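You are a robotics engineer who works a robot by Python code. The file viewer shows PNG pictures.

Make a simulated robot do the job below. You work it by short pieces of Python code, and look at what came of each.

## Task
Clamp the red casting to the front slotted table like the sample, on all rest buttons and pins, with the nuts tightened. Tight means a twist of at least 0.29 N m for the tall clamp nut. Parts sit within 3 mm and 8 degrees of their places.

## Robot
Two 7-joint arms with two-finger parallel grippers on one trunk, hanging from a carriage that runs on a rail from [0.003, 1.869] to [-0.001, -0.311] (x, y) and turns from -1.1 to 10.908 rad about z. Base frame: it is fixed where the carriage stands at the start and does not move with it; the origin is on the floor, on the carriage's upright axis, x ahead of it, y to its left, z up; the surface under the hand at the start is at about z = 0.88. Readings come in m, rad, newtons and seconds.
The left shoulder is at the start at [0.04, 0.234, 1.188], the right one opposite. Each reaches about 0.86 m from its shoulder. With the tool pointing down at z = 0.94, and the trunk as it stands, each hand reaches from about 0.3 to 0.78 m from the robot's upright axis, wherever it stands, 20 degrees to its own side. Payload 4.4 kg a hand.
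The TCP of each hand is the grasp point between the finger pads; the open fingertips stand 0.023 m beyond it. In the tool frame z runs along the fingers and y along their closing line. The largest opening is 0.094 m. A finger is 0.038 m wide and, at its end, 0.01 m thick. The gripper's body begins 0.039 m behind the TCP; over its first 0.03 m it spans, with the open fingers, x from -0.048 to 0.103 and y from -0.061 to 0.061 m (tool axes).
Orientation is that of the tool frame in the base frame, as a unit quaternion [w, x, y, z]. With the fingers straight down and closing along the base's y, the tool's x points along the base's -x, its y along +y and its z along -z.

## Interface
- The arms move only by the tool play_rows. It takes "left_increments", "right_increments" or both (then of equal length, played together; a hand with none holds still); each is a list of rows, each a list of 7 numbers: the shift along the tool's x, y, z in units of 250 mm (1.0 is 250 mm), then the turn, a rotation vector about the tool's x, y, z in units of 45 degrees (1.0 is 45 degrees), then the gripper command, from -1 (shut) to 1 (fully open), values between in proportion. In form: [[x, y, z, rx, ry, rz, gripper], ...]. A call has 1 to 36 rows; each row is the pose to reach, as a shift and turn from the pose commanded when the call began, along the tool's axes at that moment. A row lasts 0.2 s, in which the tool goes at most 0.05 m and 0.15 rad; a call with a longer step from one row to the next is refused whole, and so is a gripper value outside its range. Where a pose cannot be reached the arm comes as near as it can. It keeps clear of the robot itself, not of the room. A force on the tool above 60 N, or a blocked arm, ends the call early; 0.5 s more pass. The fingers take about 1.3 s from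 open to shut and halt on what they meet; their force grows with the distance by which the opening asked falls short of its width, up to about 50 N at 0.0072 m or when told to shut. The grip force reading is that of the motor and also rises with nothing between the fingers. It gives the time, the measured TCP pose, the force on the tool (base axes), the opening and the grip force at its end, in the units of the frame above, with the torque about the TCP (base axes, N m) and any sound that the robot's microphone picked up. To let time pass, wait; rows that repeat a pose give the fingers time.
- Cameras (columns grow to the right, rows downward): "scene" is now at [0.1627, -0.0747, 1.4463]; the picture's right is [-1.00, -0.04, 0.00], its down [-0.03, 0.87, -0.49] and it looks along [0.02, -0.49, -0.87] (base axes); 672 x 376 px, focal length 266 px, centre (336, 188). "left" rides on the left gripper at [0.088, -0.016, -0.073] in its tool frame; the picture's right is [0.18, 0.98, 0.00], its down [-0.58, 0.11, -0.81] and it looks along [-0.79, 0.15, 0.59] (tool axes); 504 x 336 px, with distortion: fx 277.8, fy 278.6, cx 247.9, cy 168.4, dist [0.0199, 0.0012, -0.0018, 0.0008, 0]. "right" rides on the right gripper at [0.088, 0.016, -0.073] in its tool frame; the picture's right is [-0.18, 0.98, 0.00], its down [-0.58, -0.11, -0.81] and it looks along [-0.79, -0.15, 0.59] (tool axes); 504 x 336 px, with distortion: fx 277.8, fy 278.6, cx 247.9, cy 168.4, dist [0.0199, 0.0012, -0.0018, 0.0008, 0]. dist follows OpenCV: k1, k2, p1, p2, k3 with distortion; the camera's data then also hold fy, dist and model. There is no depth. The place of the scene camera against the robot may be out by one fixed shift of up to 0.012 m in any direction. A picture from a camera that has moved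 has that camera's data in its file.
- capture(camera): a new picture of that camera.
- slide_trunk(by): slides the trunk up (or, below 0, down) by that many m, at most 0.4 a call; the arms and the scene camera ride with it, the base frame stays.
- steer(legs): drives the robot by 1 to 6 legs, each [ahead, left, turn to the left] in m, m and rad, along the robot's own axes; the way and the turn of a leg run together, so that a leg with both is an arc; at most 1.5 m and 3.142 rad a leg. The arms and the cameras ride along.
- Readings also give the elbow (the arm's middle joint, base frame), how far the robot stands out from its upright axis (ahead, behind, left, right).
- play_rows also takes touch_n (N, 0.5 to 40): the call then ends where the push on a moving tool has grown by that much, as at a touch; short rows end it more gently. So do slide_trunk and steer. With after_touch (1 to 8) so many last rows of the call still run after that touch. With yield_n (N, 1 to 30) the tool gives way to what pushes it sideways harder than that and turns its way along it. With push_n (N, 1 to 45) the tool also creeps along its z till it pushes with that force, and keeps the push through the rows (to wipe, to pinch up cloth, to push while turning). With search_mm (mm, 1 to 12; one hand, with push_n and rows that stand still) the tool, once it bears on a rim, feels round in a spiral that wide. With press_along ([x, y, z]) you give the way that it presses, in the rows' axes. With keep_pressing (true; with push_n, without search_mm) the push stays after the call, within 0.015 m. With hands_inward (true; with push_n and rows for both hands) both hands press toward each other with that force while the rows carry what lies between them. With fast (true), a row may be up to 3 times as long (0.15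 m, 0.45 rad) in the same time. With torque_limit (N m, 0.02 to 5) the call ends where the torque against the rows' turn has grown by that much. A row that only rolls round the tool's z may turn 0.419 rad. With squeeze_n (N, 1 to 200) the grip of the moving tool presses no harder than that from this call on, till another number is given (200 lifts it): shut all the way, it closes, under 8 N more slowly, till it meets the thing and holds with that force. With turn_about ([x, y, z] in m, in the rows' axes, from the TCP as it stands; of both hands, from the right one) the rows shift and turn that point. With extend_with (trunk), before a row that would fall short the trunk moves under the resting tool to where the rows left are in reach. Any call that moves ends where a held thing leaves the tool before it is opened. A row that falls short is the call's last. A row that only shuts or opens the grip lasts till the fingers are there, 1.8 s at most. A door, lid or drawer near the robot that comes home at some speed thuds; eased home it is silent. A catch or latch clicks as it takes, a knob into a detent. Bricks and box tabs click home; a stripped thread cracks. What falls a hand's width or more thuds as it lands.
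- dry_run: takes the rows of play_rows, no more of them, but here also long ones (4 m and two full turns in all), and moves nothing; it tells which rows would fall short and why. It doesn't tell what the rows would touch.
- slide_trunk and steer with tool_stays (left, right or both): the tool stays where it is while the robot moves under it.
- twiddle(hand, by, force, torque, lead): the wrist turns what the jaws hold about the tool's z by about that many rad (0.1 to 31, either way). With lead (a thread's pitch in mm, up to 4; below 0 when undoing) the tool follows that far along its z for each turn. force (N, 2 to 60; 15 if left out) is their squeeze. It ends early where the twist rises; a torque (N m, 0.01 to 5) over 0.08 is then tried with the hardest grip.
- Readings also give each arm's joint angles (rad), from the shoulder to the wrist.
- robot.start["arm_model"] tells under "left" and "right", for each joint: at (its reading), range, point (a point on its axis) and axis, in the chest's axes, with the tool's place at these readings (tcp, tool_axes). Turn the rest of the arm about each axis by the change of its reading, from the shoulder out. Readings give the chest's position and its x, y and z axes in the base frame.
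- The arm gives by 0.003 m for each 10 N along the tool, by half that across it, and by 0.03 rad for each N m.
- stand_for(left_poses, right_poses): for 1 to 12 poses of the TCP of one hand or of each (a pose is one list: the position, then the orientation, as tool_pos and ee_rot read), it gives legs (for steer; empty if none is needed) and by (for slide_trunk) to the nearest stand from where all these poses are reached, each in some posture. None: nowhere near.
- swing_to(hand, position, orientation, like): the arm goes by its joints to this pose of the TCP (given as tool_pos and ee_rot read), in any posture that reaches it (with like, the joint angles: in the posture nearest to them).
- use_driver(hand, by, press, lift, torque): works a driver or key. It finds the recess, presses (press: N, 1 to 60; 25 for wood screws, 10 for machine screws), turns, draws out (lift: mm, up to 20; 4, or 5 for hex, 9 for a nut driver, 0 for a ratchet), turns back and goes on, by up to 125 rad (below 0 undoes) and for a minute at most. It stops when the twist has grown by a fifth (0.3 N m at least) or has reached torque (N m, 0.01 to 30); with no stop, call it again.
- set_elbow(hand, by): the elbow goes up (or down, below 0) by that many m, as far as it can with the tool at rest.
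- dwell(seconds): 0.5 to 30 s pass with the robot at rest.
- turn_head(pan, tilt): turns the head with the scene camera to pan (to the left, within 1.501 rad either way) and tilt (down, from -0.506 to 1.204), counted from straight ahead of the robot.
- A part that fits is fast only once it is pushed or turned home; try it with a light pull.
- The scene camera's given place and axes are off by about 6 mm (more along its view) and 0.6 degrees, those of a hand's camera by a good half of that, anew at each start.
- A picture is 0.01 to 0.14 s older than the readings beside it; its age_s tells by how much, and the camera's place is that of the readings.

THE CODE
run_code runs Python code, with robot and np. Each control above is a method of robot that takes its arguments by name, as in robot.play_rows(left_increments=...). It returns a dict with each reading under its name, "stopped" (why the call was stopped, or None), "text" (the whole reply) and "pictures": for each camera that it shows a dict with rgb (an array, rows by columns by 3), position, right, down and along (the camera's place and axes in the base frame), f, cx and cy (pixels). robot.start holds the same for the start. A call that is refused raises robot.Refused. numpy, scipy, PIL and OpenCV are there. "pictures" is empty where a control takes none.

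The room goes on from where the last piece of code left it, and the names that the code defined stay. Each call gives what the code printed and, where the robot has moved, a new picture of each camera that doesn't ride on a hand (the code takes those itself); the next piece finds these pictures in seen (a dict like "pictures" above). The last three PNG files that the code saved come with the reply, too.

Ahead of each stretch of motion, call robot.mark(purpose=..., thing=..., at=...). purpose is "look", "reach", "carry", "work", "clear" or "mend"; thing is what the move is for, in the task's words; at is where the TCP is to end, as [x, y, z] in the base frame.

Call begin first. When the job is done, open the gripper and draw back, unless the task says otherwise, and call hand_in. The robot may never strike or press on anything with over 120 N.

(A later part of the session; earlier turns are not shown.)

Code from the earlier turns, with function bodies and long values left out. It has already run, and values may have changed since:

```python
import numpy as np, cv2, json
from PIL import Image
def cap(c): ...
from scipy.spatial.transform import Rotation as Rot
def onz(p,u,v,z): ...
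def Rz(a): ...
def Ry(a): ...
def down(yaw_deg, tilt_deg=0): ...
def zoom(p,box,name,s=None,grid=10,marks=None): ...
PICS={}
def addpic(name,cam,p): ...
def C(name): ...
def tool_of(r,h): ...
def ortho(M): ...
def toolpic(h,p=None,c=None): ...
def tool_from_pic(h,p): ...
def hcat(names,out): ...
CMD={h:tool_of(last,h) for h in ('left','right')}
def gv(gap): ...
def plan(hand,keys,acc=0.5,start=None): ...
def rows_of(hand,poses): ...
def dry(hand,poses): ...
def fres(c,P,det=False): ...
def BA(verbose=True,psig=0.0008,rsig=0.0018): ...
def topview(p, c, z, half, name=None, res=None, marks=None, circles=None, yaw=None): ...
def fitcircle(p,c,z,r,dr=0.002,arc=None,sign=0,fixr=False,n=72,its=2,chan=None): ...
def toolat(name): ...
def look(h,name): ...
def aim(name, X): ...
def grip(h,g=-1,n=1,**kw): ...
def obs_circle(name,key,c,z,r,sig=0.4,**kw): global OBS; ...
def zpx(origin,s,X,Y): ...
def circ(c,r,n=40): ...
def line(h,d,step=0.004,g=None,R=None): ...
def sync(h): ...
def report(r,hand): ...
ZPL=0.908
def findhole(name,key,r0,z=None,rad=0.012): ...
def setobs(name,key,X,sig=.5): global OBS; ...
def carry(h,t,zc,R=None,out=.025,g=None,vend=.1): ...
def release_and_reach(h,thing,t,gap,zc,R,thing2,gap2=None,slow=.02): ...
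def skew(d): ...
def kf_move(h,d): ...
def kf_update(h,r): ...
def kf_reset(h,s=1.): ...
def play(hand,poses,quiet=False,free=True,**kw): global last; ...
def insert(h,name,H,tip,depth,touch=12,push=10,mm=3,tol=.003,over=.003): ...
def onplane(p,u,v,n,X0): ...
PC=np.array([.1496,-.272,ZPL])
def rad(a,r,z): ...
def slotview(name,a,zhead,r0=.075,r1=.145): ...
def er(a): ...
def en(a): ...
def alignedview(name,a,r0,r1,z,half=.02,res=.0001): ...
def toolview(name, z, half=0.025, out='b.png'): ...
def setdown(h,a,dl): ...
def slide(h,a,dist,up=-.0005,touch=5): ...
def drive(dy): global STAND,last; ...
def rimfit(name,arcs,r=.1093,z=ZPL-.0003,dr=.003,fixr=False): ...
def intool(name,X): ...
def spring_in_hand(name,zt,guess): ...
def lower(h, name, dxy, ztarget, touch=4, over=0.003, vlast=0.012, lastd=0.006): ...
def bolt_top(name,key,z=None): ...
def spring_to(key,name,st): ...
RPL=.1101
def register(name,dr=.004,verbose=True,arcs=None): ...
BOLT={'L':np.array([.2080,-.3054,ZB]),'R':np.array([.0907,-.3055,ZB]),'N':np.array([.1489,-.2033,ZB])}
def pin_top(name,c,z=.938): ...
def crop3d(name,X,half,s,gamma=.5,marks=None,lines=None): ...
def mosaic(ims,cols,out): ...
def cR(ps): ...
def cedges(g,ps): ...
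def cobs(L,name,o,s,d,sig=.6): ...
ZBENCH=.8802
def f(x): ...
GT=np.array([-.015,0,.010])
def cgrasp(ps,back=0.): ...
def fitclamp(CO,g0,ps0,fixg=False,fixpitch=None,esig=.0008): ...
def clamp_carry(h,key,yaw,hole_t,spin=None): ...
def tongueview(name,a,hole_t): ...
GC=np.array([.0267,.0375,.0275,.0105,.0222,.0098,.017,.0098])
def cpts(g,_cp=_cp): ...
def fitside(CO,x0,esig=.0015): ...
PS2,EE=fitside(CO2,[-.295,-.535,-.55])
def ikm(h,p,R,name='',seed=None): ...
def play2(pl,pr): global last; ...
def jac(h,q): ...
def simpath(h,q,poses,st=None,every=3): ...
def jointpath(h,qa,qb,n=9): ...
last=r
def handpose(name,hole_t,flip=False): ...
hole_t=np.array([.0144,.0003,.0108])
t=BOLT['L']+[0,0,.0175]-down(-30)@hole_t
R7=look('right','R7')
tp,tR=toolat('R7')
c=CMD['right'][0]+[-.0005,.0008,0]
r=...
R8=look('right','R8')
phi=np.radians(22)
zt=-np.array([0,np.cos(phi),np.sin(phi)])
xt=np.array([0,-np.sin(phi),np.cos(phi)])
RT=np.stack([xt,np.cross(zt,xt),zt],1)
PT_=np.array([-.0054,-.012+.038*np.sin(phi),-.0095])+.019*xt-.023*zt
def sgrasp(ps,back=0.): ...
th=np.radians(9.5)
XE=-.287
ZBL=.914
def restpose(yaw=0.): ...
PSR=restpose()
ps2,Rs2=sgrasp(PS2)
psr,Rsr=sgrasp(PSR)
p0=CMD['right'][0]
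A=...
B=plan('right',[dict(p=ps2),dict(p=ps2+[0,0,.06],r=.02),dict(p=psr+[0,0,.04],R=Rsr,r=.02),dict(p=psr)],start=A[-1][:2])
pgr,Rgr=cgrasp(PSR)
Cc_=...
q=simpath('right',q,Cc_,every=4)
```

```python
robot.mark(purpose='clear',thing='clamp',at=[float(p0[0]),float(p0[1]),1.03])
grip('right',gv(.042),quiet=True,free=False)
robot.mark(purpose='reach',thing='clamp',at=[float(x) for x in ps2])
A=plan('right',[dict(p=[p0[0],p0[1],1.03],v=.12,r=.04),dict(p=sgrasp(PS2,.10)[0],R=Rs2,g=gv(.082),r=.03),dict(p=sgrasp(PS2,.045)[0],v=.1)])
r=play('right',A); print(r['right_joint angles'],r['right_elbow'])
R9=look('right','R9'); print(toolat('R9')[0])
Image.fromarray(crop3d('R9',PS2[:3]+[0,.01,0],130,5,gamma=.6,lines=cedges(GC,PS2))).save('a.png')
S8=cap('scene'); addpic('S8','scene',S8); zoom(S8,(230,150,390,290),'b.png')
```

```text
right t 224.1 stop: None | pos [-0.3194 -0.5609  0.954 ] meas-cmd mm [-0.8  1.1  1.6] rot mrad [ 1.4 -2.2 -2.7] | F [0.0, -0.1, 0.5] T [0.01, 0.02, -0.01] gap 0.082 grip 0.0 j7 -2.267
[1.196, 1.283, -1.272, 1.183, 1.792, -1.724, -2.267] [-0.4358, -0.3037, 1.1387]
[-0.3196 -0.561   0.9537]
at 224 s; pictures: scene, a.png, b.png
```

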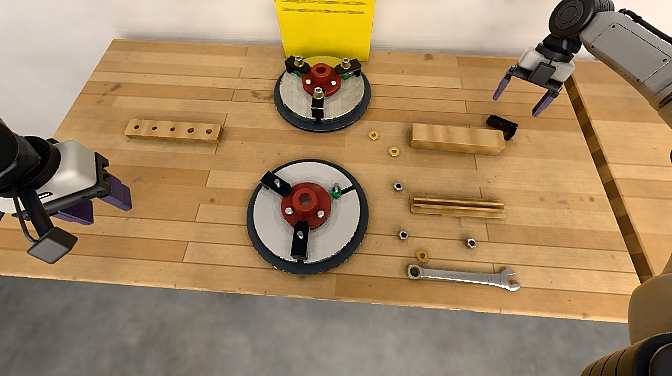

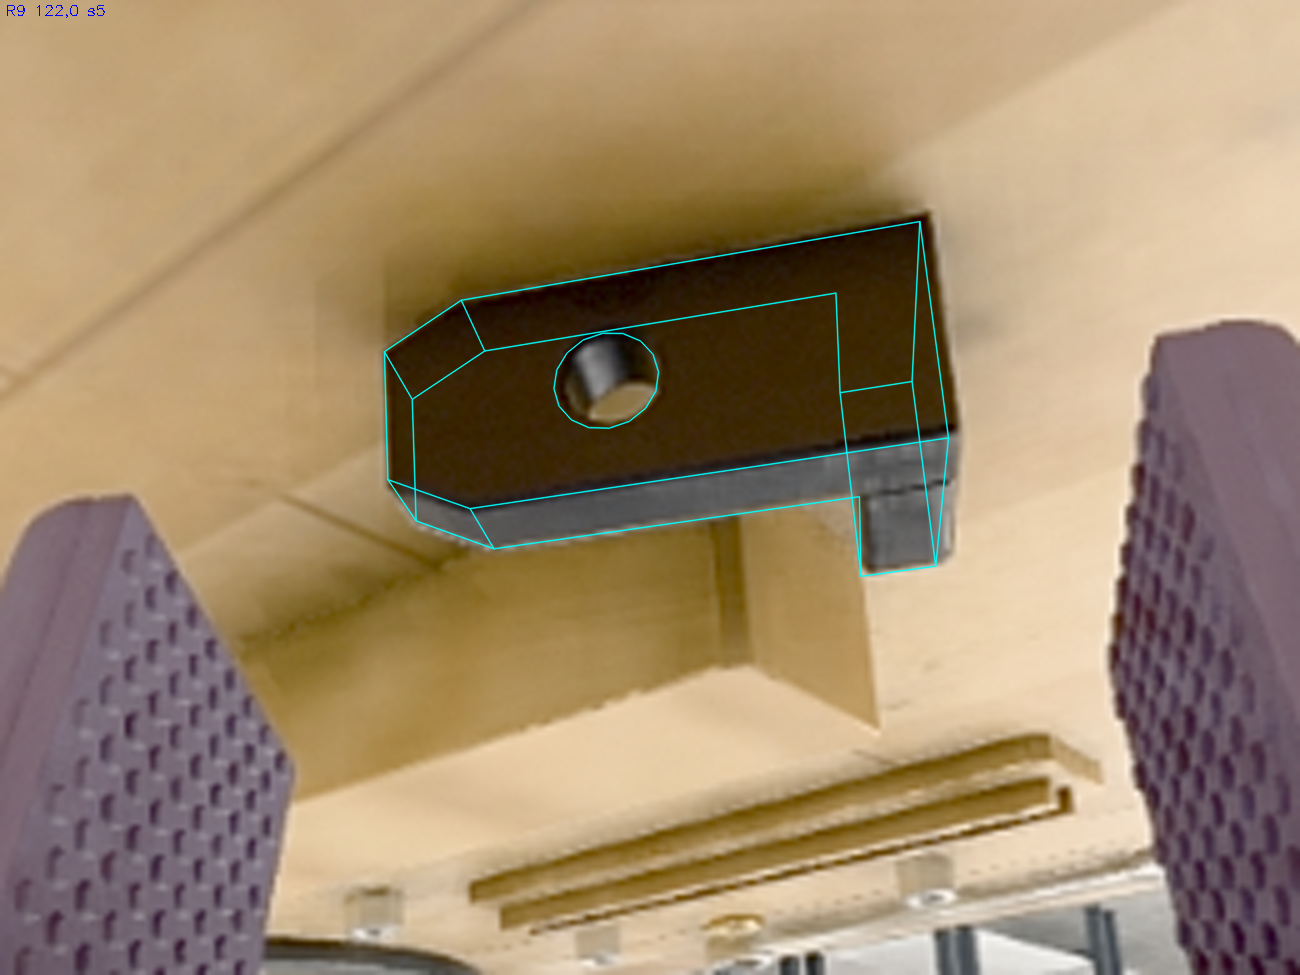

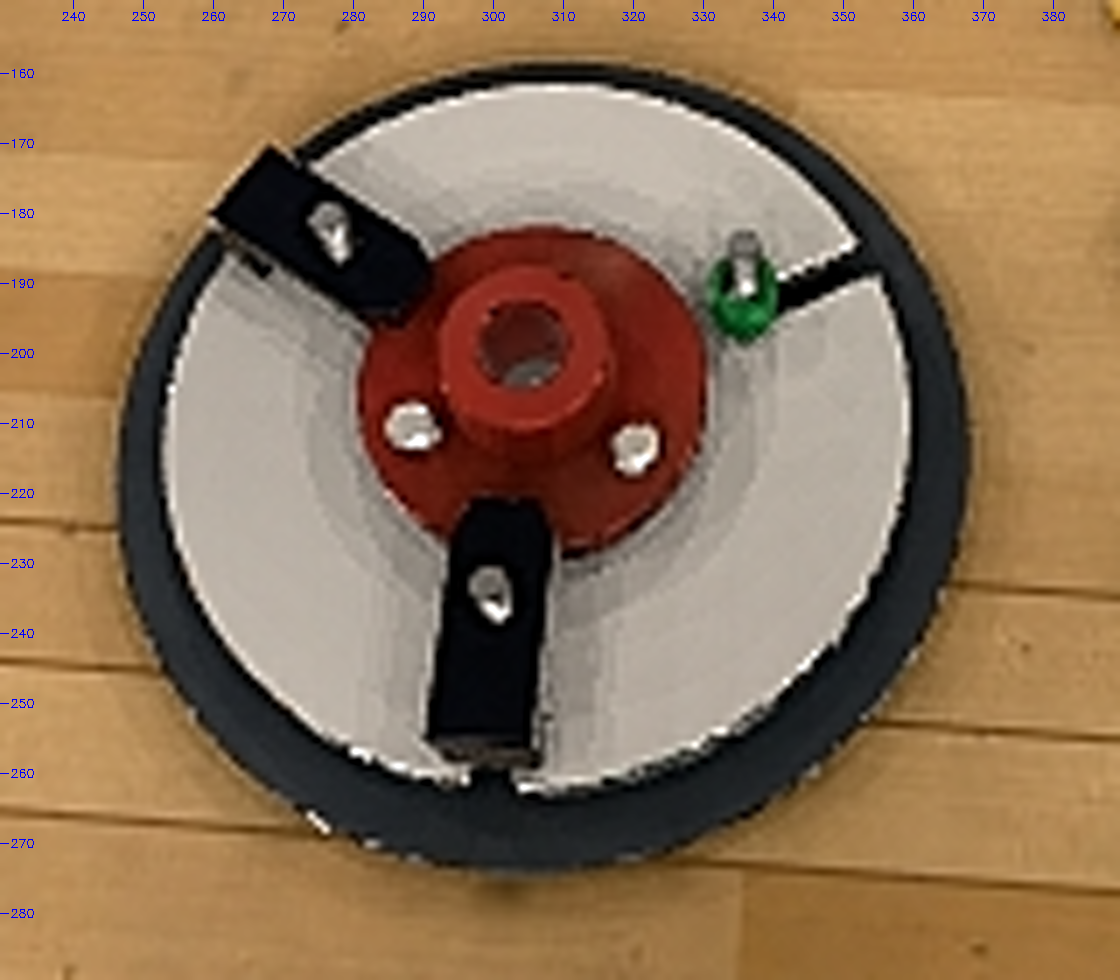

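```python
for nm,XY in (('far corner a',(717,664)),('far corner b',(752,663)),('near corner',(880,730))):
    print(nm,onz(C('R9'),*zpx((122,0),5,*XY),ZBL))
print('bottom',onz(C('R9'),*zpx((122,0),5,440,568),ZBENCH),onz(C('R9'),*zpx((122,0),5,250,640),ZBENCH))
PT_[0]=-.006; ps2,Rs2=sgrasp(PS2)
r=play('right',plan('right',[dict(p=aim('R9',sgrasp(PS2,.03)[0]),v=.025,r=.005),dict(p=aim('R9',ps2),v=.025)]),touch_n=5)
R10=look('right','R10'); print(toolat('R10')[0],ps2)
Image.fromarray(crop3d('R10',PS2[:3]+[0,.0,0.008],150,4,gamma=.6,lines=cedges(GC,PS2))).save('a.png')
```

```text
far corner a [-0.2842 -0.4944  0.914 ]
far corner b [-0.2879 -0.491   0.914 ]
near corner [-0.2866 -0.45    0.914 ]
bottom [-0.2301 -0.4939  0.8802] [-0.184  -0.4978  0.8802]
right t 226.6 stop: None | pos [-0.3115 -0.5479  0.9099] meas-cmd mm [-0.8 -0.8 -0.4] rot mrad [ 1.4 -2.3 -1.8] | F [-0.1, -0.3, 0.0] T [0.04, 0.0, 0.0] gap 0.082 grip 0.1 j7 -2.255
[-0.3124 -0.5473  0.91  ] [-0.3112 -0.5469  0.9106]
at 227 s; pictures: scene, a.png
```

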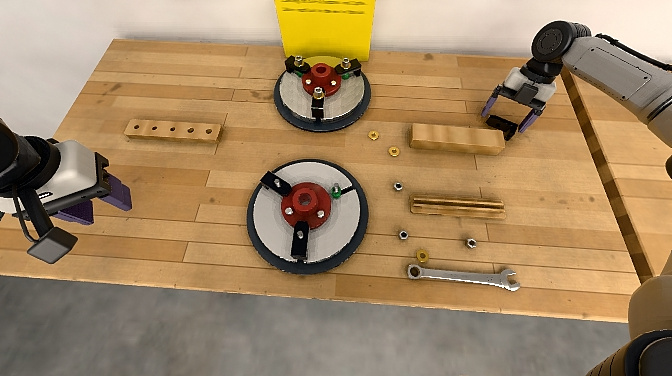

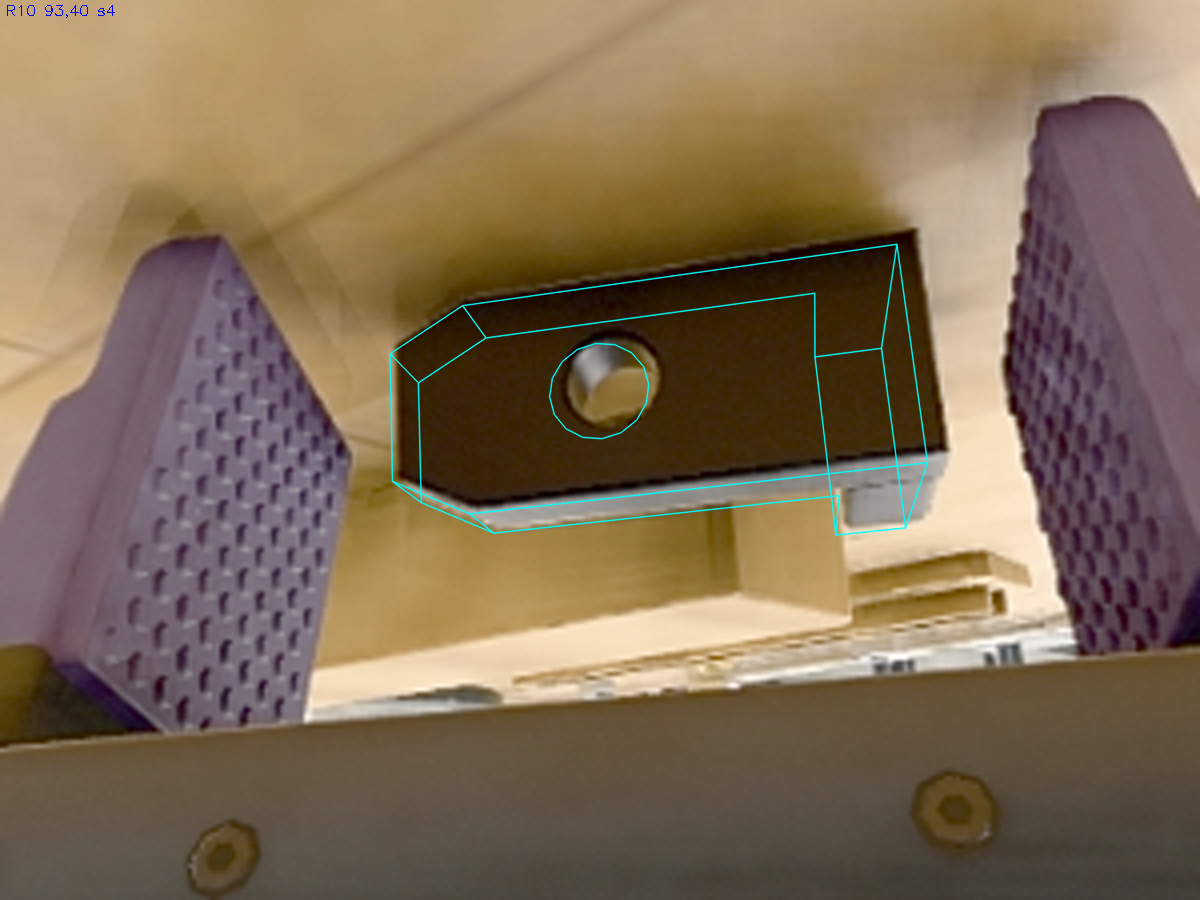

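```python
r=grip('right',free=False); assert 0.060<r['right_finger_gap']<0.068
R11=look('right','R11')
robot.mark(purpose='carry',thing='clamp',at=[float(x) for x in psr])
psr,Rsr=sgrasp(PSR); p0=CMD['right'][0]
B=plan('right',[dict(p=p0+[0,0,.075],v=.12,r=.03),dict(p=psr+[0,0,.05],R=Rsr,r=.02),dict(p=psr+[0,0,.014],v=.06)])
d=dry('right',B); assert 'every row' in d['text']
# lowest corner of the clamp over the block on the way
hs=[]
for p_,R_,_ in B:
    Rc_=R_@RT.T; o_=p_-Rc_@PT_; Pw=np.array([o_+Rc_@v for v in list(cpts(GC).values())+[np.array([-.036,0,-.0367])]])
    m=(Pw[:,0]>XE-.003)&(Pw[:,1]>-.498); hs.append(round(Pw[m,2].min()-ZBL,3) if m.any() else None)
print(hs); assert min(h for h in hs if h is not None)>.008
r=play('right',B); print(r['right_joint angles'],r['right_elbow'])
R12=look('right','R12'); tp,tR=toolat('R12'); Rc_=tR@RT.T; psh=np.r_[tp-Rc_@PT_,Rot.from_matrix(Rc_).as_euler('ZYX')]
Image.fromarray(crop3d('R12',psh[:3],150,4,gamma=.6,lines=cedges(GC,psh)+[([XE,-.451,ZBL],[XE,-.492,ZBL]),([XE,-.451,ZBL],[XE+.05,-.451,ZBL]),([XE,-.494,ZBL],[XE+.05,-.494,ZBL])])).save('a.png')
S9=cap('scene'); zoom(S9,(440,60,620,220),'b.png')
```

```text
right t 228.0 stop: None | pos [-0.3115 -0.5477  0.9097] meas-cmd mm [-0.5 -0.3 -0.4] rot mrad [ 1.2 -2.  -1.6] | F [-0.5, -0.3, 0.1] T [0.01, 0.01, -0.01] gap 0.0652 grip 49.8 j7 -2.253
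  + right_mean force [0.08, 0.23, 0.11]
dry 19 every row is in reach
[None, None, None, None, None, None, None, None, np.float64(0.057), np.float64(0.054), np.float64(0.053), np.float64(0.052), np.float64(0.043), np.float64(0.045), np.float64(0.046), np.float64(0.045), np.float64(0.035), np.float64(0.023), np.float64(0.015)]
right t 232.2 stop: None | pos [-0.3108 -0.456   0.9521] meas-cmd mm [-0.6 -0.4  0.4] rot mrad [ 5.1  2.  -1.8] | F [0.5, -0.1, -3.5] T [0.02, 0.02, -0.03] gap 0.0652 grip 49.7 j7 -0.969
[1.143, 1.801, -1.824, 2.276, -0.337, -0.895, -0.969] [-0.5446, -0.1501, 1.1966]
at 232 s; pictures: scene, a.png, b.png
```

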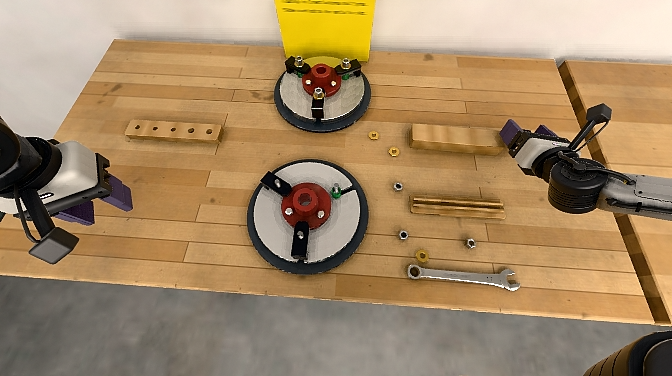

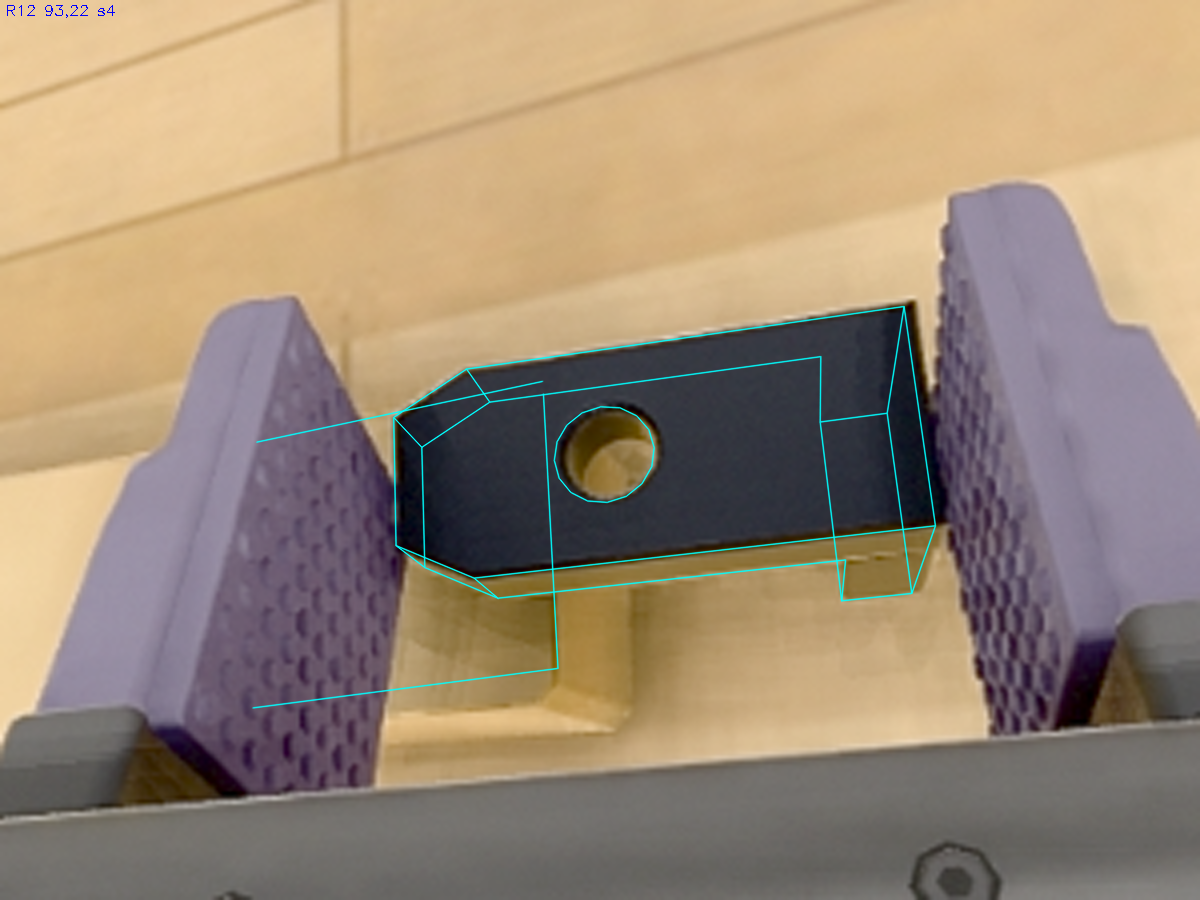

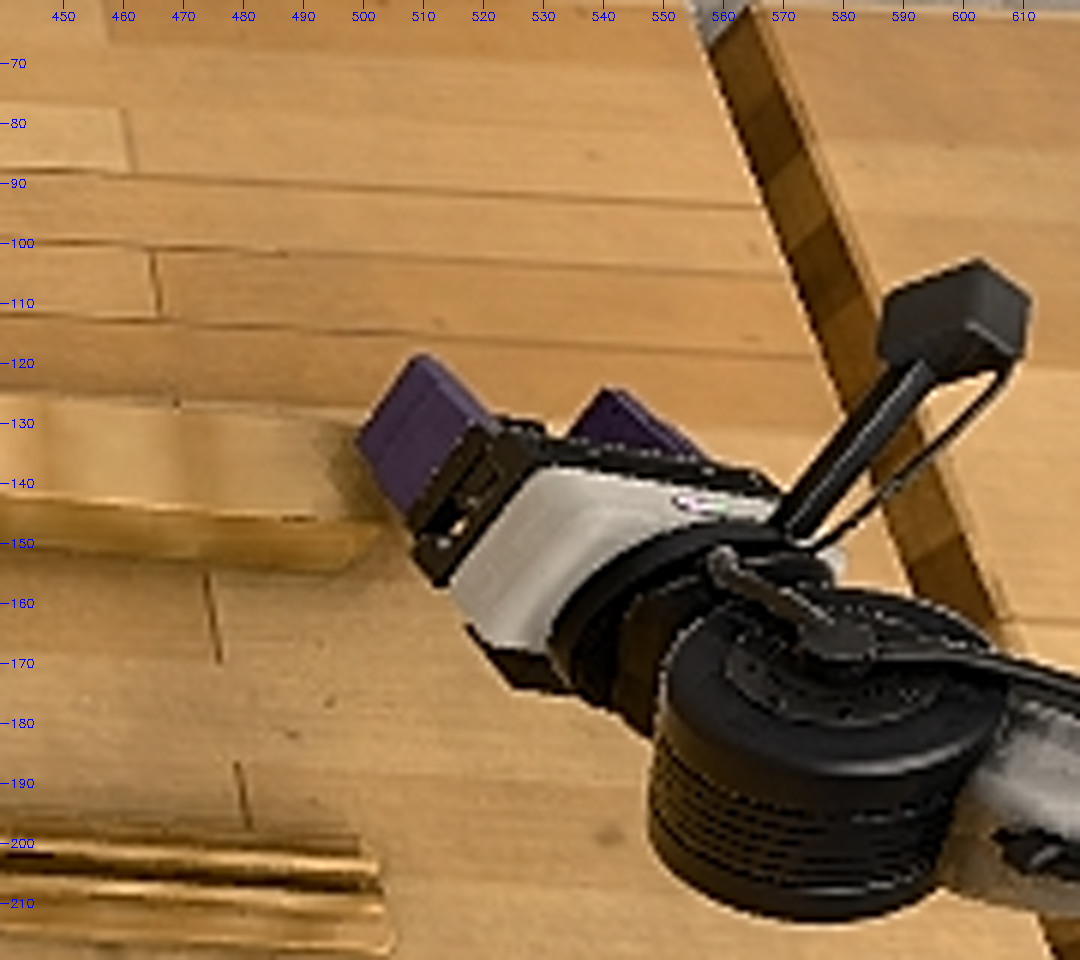

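```python
h='right'
psr,Rsr=sgrasp(PSR); print(psr, CMD[h][0], toolat('R12')[0])
robot.mark(purpose='carry',thing='clamp',at=[float(x) for x in psr])
p0=CMD[h][0]
r=play(h,plan(h,[dict(p=p0-[0,0,.009],v=.025,r=0),dict(p=p0-[0,0,.018],v=.012)]),touch_n=4,free=False)
look(h,'R13'); print(toolat('R13')[0])
Image.fromarray(cv2.resize(PICS['R13'][1]['rgb'],None,fx=2,fy=2,interpolation=cv2.INTER_CUBIC)).save('a.png')
```

```text
[-0.3102 -0.4556  0.9377] [-0.3104 -0.4557  0.9519] [-0.3114 -0.4562  0.9503]
right t 233.8 stop: stopped in row 5 (right hand): the force on the tool changed by as much as was asked; the commanded pose now lies on the row's line, as far along as the tool got | pos [-0.3095 -0.456   0.94  ] meas-cmd mm [ 0.9 -0.3  0. ] rot mrad [-4.5  0.5  3.5] | F [-0.5, 0.0, -0.2] T [-0.05, -0.03, -0.02] gap 0.0652 grip 49.4 j7 -0.92
[-0.3098 -0.457   0.9389]
at 234 s; pictures: scene, a.png
```

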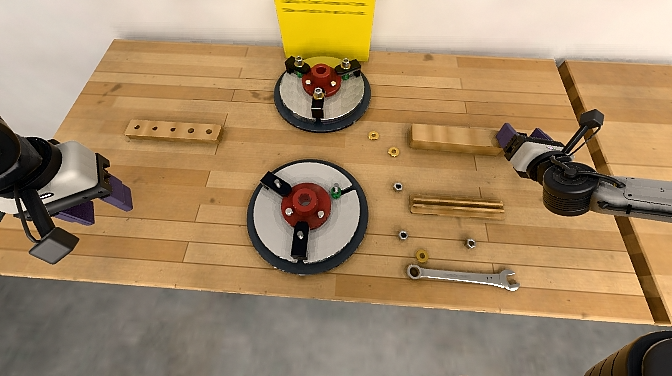

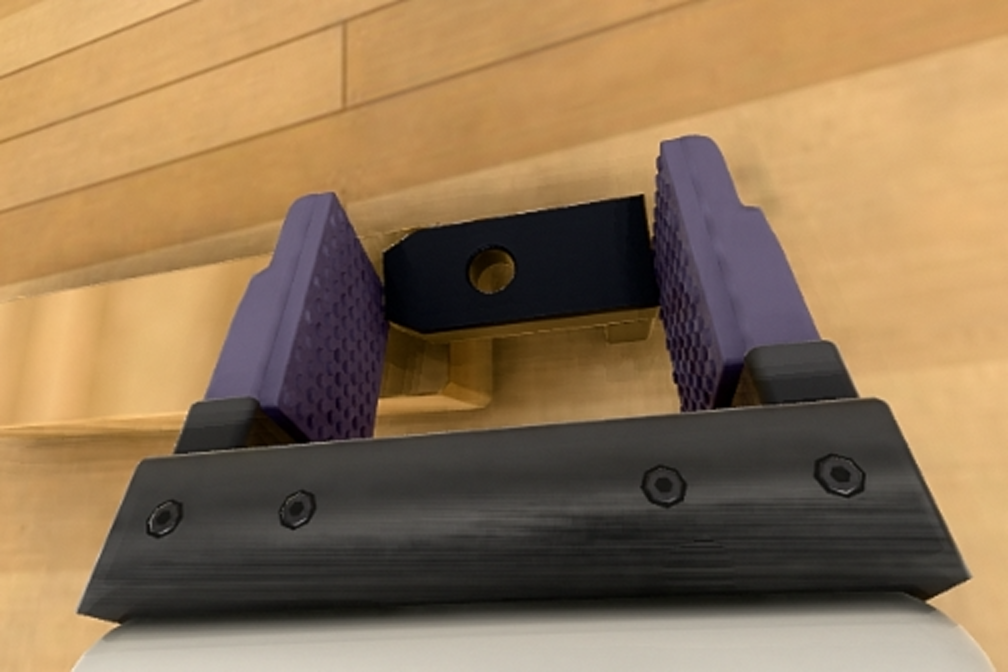

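```python
robot.mark(purpose='clear',thing='clamp',at=[float(x) for x in CMD[h][0]])
r=grip(h,gv(.08),free=False)
look(h,'R14'); print(toolat('R14')[0])
im=crop3d('R14',PSR[:3]+[-.005,0,-.005],120,5,gamma=.6,lines=cedges(GC,PSR)); Image.fromarray(im).save('a.png')
```

```text
right t 234.5 stop: None | pos [-0.3094 -0.4561  0.9399] meas-cmd mm [ 1.  -0.4 -0.1] rot mrad [-3.6 -0.2  2.4] | F [-0.6, 0.7, 0.1] T [0.02, 0.01, 0.03] gap 0.0804 grip 0.0 j7 -0.92
  + right_mean force [0.0, -0.06, -0.01]
[-0.3097 -0.457   0.9389]
at 235 s; pictures: scene, a.png
```

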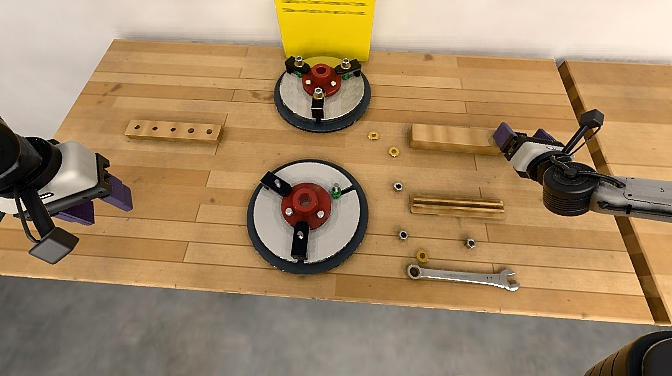

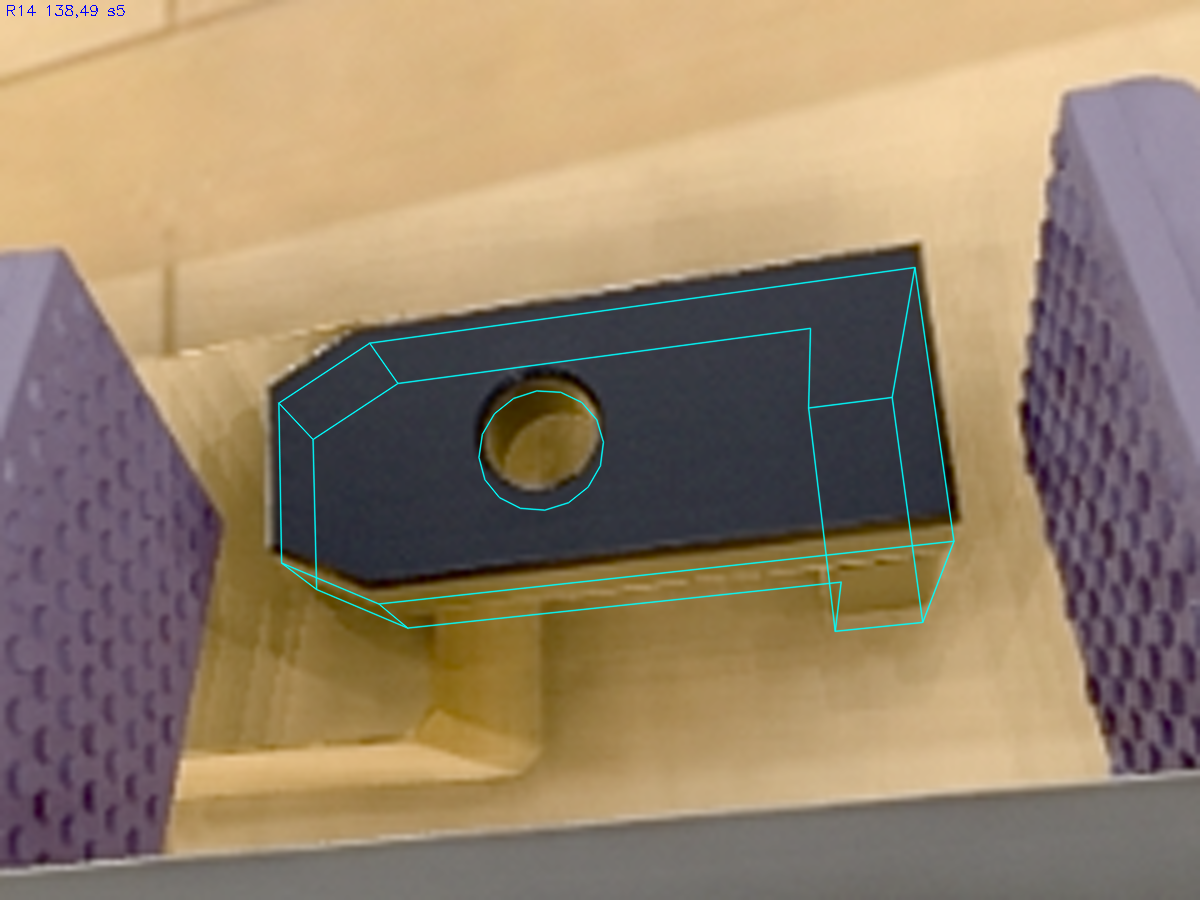

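```python
PS2=PSR.copy(); PS2[1]-=.0016
pg,Rg=cgrasp(PS2); pb,_=cgrasp(PS2,.05)
robot.mark(purpose='reach',thing='clamp',at=[float(x) for x in pg])
ps=plan(h,[dict(p=sgrasp(PSR,.035)[0]+[0,0,.02],v=.1,r=.02),dict(p=cgrasp(PS2,.07)[0],R=Rg,g=gv(.046),r=.012),dict(p=cgrasp(PS2,.04)[0],v=.08)])
d=dry(h,ps)
q=simpath(h,last['right_joint angles'],ps)
# clearance of finger tips over the clamp
for p,R,g in ps:
    gap=(g+1)/2*.094
    pts=np.array([p+R@[x,s*(gap/2+t),.023] for x in(-.019,.019) for s in(-1,1) for t in (0,.01)])
    print(np.round(p,3),round(gap,3),'lowest tip',np.round(pts[pts[:,2].argmin()],3))
```

```text
dry 19 every row is in reach
   q [ 1.13  1.78 -1.85  2.27 -0.39 -0.92 -0.92] elbow [-0.541 -0.152  1.2  ] err 0.0
   q [ 1.14  1.85 -1.76  2.36 -0.13 -0.94 -1.  ] elbow [-0.548 -0.13   1.213] err 0.0
   q [ 1.17  1.83 -1.6   2.34  0.42 -1.03 -1.05] elbow [-0.545 -0.139  1.211] err 0.0
   q [ 1.23  1.78 -1.49  2.22  0.91 -1.14 -1.07] elbow [-0.54  -0.155  1.205] err 0.0
   q [ 1.28  1.72 -1.43  2.05  1.32 -1.26 -1.04] elbow [-0.532 -0.174  1.199] err 0.0
   q [ 1.3   1.67 -1.42  1.85  1.65 -1.34 -0.97] elbow [-0.524 -0.191  1.193] err 0.0
   q [ 1.27  1.64 -1.46  1.81  1.69 -1.29 -0.95] elbow [-0.52  -0.2    1.189] err 0.0
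[-0.311 -0.448  0.947] 0.08 lowest tip [-0.356 -0.463  0.913]
[-0.312 -0.434  0.961] 0.08 lowest tip [-0.357 -0.448  0.927]
[-0.314 -0.431  0.97 ] 0.079 lowest tip [-0.358 -0.443  0.935]
[-0.315 -0.432  0.972] 0.077 lowest tip [-0.356 -0.438  0.934]
[-0.315 -0.433  0.975] 0.075 lowest tip [-0.354 -0.433  0.934]
[-0.316 -0.435  0.977] 0.072 lowest tip [-0.35  -0.429  0.934]
[-0.318 -0.439  0.979] 0.07 lowest tip [-0.347 -0.426  0.936]
[-0.319 -0.442  0.981] 0.067 lowest tip [-0.343 -0.424  0.938]
[-0.32  -0.446  0.983] 0.065 lowest tip [-0.338 -0.423  0.94 ]
[-0.321 -0.45   0.985] 0.062 lowest tip [-0.334 -0.423  0.944]
[-0.323 -0.453  0.987] 0.06 lowest tip [-0.329 -0.424  0.948]
[-0.324 -0.457  0.989] 0.057 lowest tip [-0.325 -0.425  0.953]
[-0.325 -0.461  0.992] 0.055 lowest tip [-0.32  -0.427  0.958]
[-0.326 -0.464  0.994] 0.052 lowest tip [-0.316 -0.43   0.964]
[-0.327 -0.468  0.995] 0.05 lowest tip [-0.349 -0.438  0.967]
[-0.328 -0.47   0.995] 0.047 lowest tip [-0.345 -0.438  0.968]
[-0.328 -0.472  0.994] 0.046 lowest tip [-0.343 -0.495  0.968]
[-0.326 -0.474  0.978] 0.046 lowest tip [-0.341 -0.497  0.953]
[-0.325 -0.474  0.969] 0.046 lowest tip [-0.34  -0.497  0.943]
at 235 s; pictures: scene
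```

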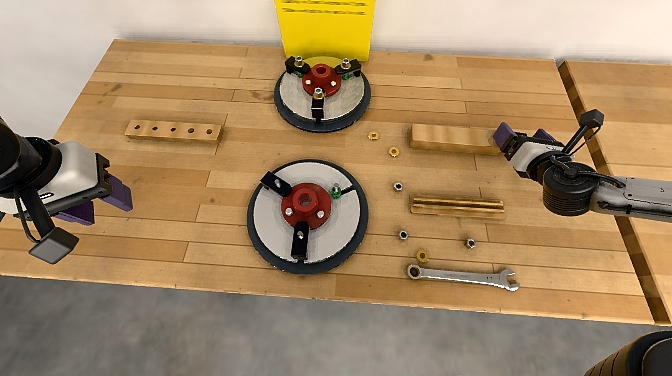

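```python
r=play(h,ps)
look(h,'R15'); print(toolat('R15')[0])
im=crop3d('R15',PS2[:3]+[-.005,0,-.005],100,6,gamma=.6,lines=cedges(GC,PS2)); Image.fromarray(im).save('a.png')
Image.fromarray(crop3d('R15',PS2[:3]+[-.005,0,-.005],100,6,gamma=.6)).save('b.png')
print(cpts(GC)); print(GT)
```

```text
right t 238.8 stop: None | pos [-0.3223 -0.4744  0.97  ] meas-cmd mm [ 2.3 -0.8  1. ] rot mrad [ 2.  -0.3  0.2] | F [-1.2, -1.4, 0.8] T [0.02, 0.0, -0.02] gap 0.0465 grip 0.1 j7 -0.946
[-0.322  -0.4725  0.9704]
{'hole': array([0., 0., 0.]), 'tbp': array([-0.0375,  0.0138,  0.    ]), 'hbp': array([-0.0375,  0.0138, -0.0327]), 'hfp': array([-0.0277,  0.0138, -0.0327]), 'inp': array([-0.0277,  0.0138, -0.0105]), 'ttp': array([0.0267, 0.0085, 0.    ]), 'btp': array([ 0.0267,  0.0085, -0.0105]), 'tcp': array([0.0169, 0.0138, 0.    ]), 'bcp': array([ 0.0169,  0.0138, -0.0105]), 'tbm': array([-0.0375, -0.0138,  0.    ]), 'hbm': array([-0.0375, -0.0138, -0.0327]), 'hfm': array([-0.0277, -0.0138, -0.0327]), 'inm': array([-0.0277, -0.0138, -0.0105]), 'ttm': array([ 0.0267, -0.0085,  0.    ]), 'btm': array([ 0.0267, -0.0085, -0.0105]), 'tcm': array([ 0.0169, -0.0138,  0.    ]), 'bcm': array([ 0.0169, -0.0138, -0.0105]), 'holeb': array([ 0.    ,  0.    , -0.0105])}
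[-0.015  0.     0.01 ]
at 239 s; pictures: scene, a.png, b.png
```

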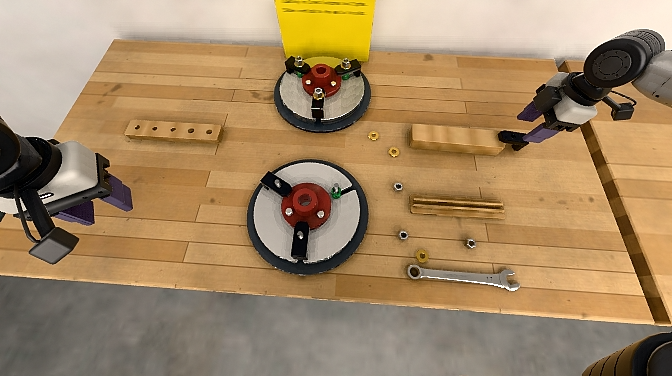

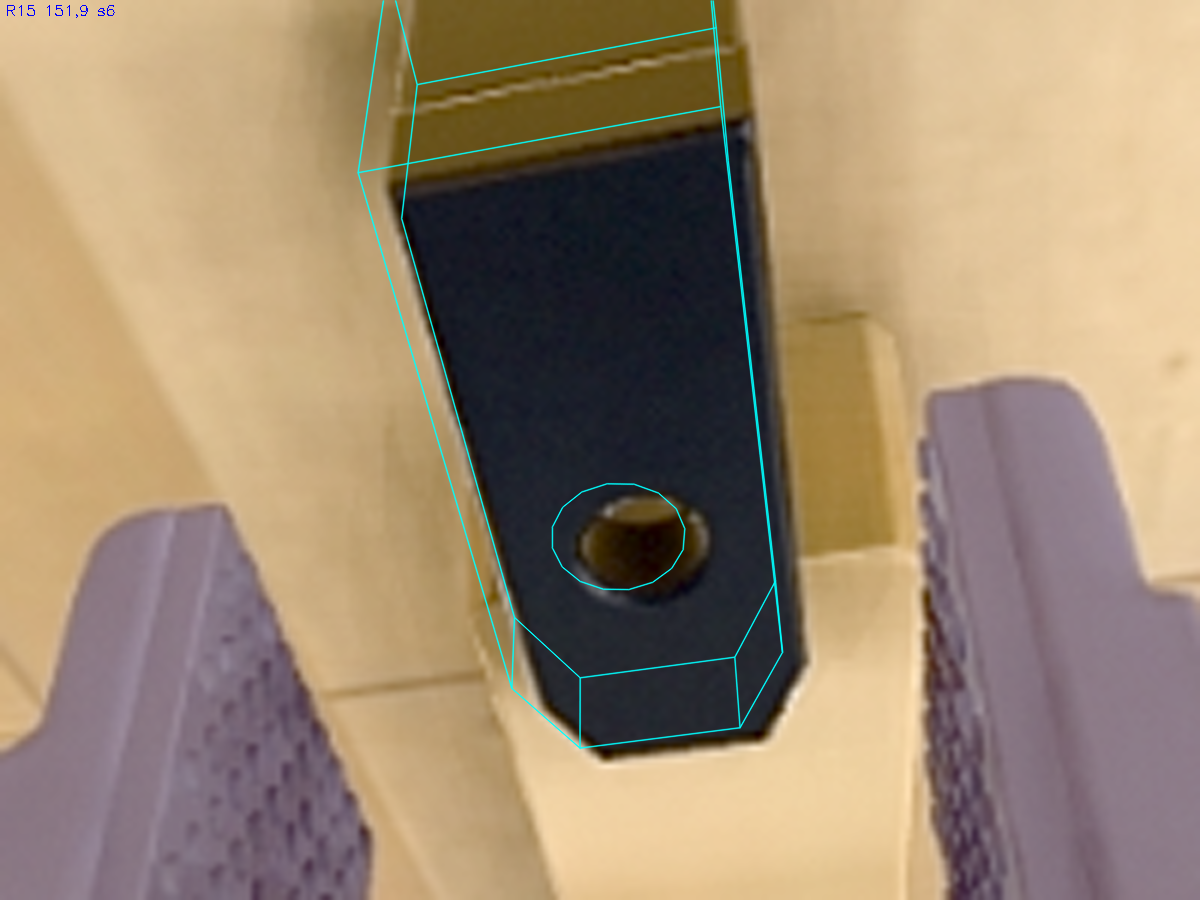

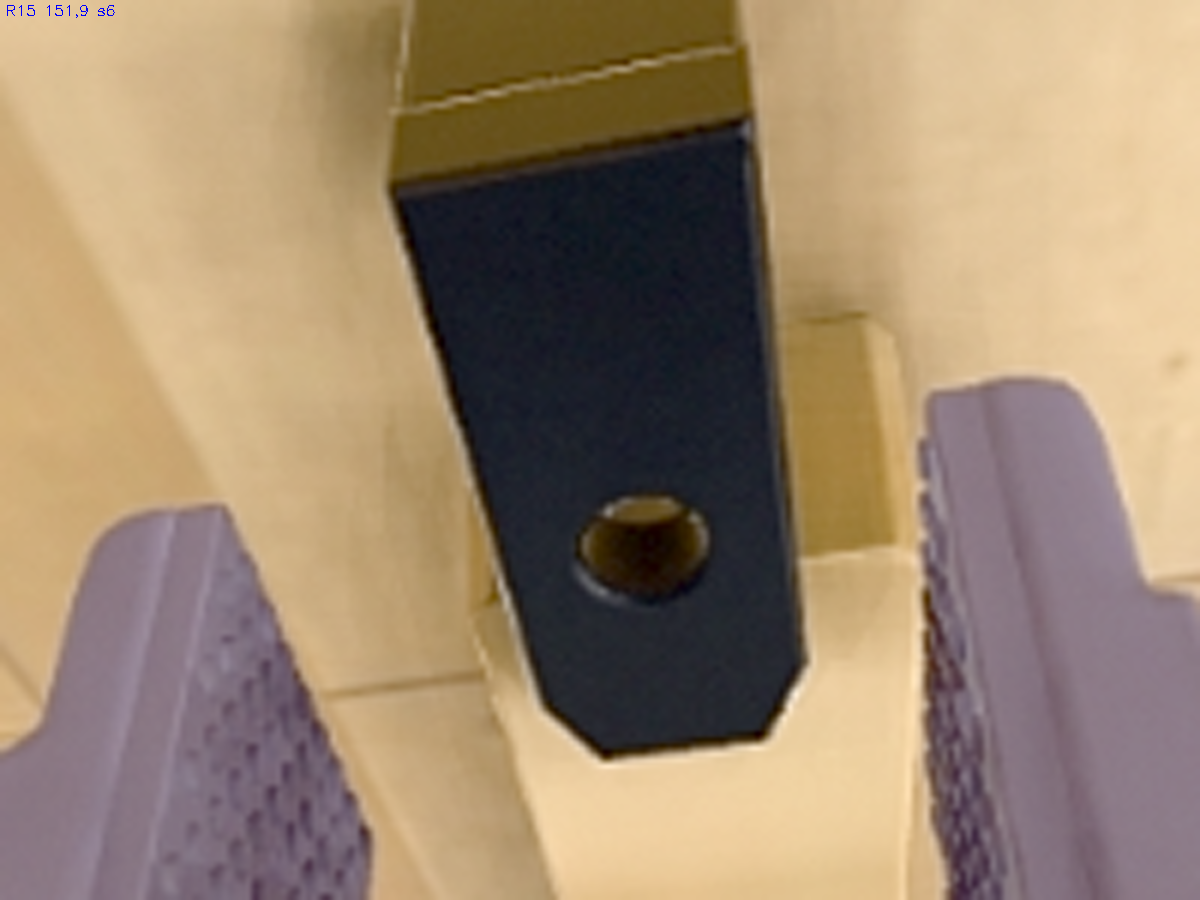

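```python
CO=[]
cobs(CO,'R15',(151,9),6,dict(tbm=(390,187),tbp=(752,116),ttm=(604,759),ttp=(766,739),tcm=(543,707),tcp=(808,662),hole=(642,548)))
cobs(CO,'R14',(138,49),5,dict(tbm=(919,242),tbp=(960,521),ttm=(267,388),ttp=(271,548),tcm=(358,326),tcp=(372,586),hole=(540,429)))
ZB0=ZBENCH; ZBENCH=ZBL
g_,PS3,E_=fitclamp(CO,GC,PS2,fixg=True,esig=.0012); ZBENCH=ZB0
print(E_)
PS4=PS3.copy(); PS4[:3]+=E_['R15']
im=crop3d('R15',PS2[:3]+[-.005,0,-.005],100,6,gamma=.6,lines=cedges(GC,PS4)); Image.fromarray(im).save('a.png')
pg,Rg=cgrasp(PS4); print(pg,aim('R15',pg),CMD[h][0])
```

```text
geo [26.7 37.5 27.5 10.5 22.2  9.8 17.   9.8] pose [-0.3015 -0.4719  0.9201] [ 0.4571 -9.9046  0.    ] cost 11.8 43
{'R14': array([-0.0008, -0.0007,  0.0053]), 'R15': array([0.0008, 0.0007, 0.0032])}
[-0.3172 -0.4713  0.9305] [-0.3185 -0.4729  0.9297] [-0.3233 -0.4741  0.9696]
at 239 s; pictures: a.png
```

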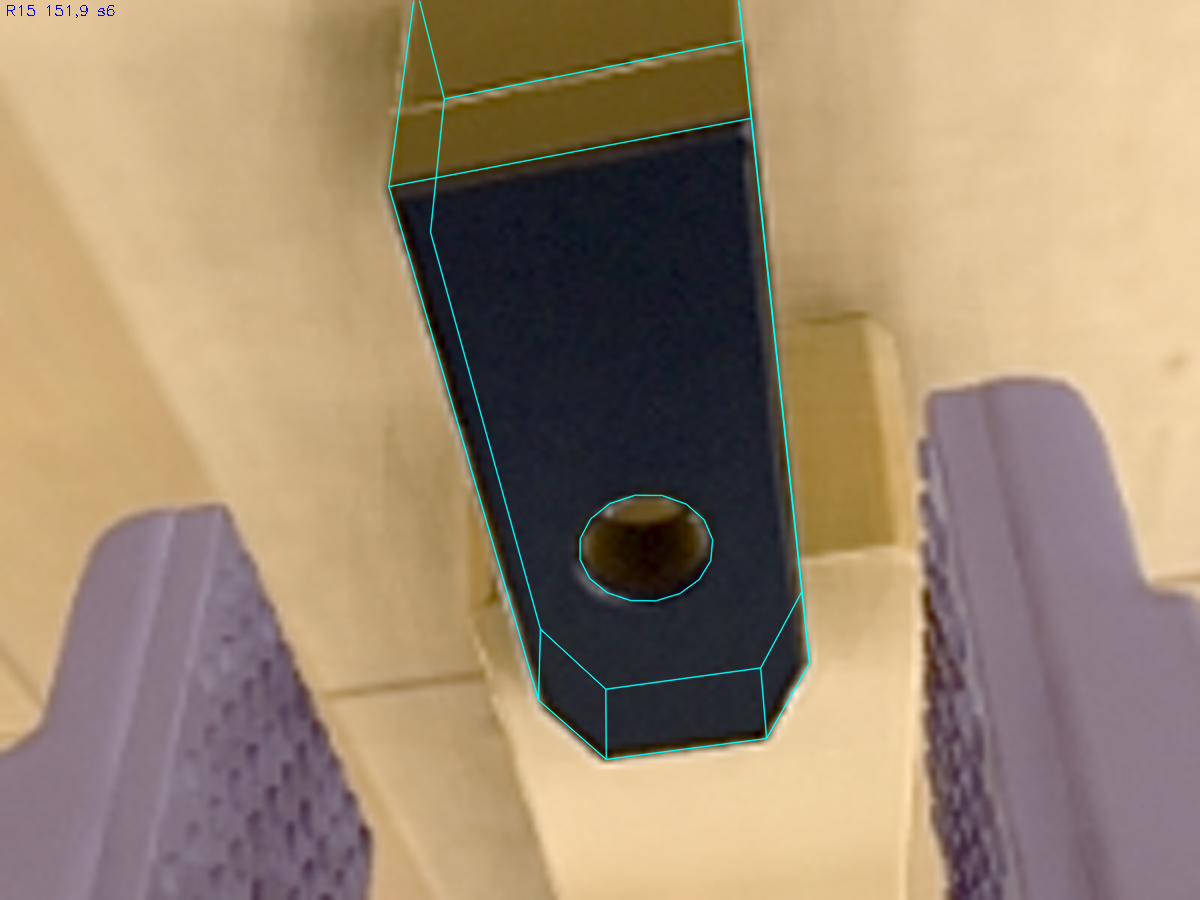

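```python
t=aim('R15',pg)
robot.mark(purpose='reach',thing='clamp',at=[float(x) for x in pg])
r=play(h,plan(h,[dict(p=t+Rg@[0,0,-.015],R=Rg,v=.08,r=.004),dict(p=t,v=.05)]))
r=grip(h,-1,free=False)
look(h,'R16'); print(toolat('R16')[0])
hole_t=np.array([-.015,0,.010])
im=crop3d('R16',handpose('R16',hole_t)[:3]+[-.005,0,-.005],120,5,gamma=.6,lines=cedges(GC,handpose('R16',hole_t))); Image.fromarray(im).save('a.png')
Image.fromarray(crop3d('R16',handpose('R16',hole_t)[:3]+[-.005,0,-.005],120,5,gamma=.6)).save('b.png')
```

```text
right t 240.0 stop: None | pos [-0.3196 -0.4724  0.9284] meas-cmd mm [-1.1  0.5 -1.3] rot mrad [ 1.1 -3.4  2.2] | F [-0.2, -0.5, 0.6] T [0.03, 0.0, 0.0] gap 0.0465 grip 0.0 j7 -0.962
right t 241.0 stop: None | pos [-0.32   -0.4709  0.9295] meas-cmd mm [-1.1  1.8  0.3] rot mrad [ 1.  -1.   1.9] | F [0.5, 0.4, -0.1] T [0.02, 0.01, 0.0] gap 0.0278 grip 49.7 j7 -0.96
  + right_mean force [0.06, 0.06, 0.1]
[-0.319  -0.4714  0.93  ]
at 241 s; pictures: scene, a.png, b.png
```

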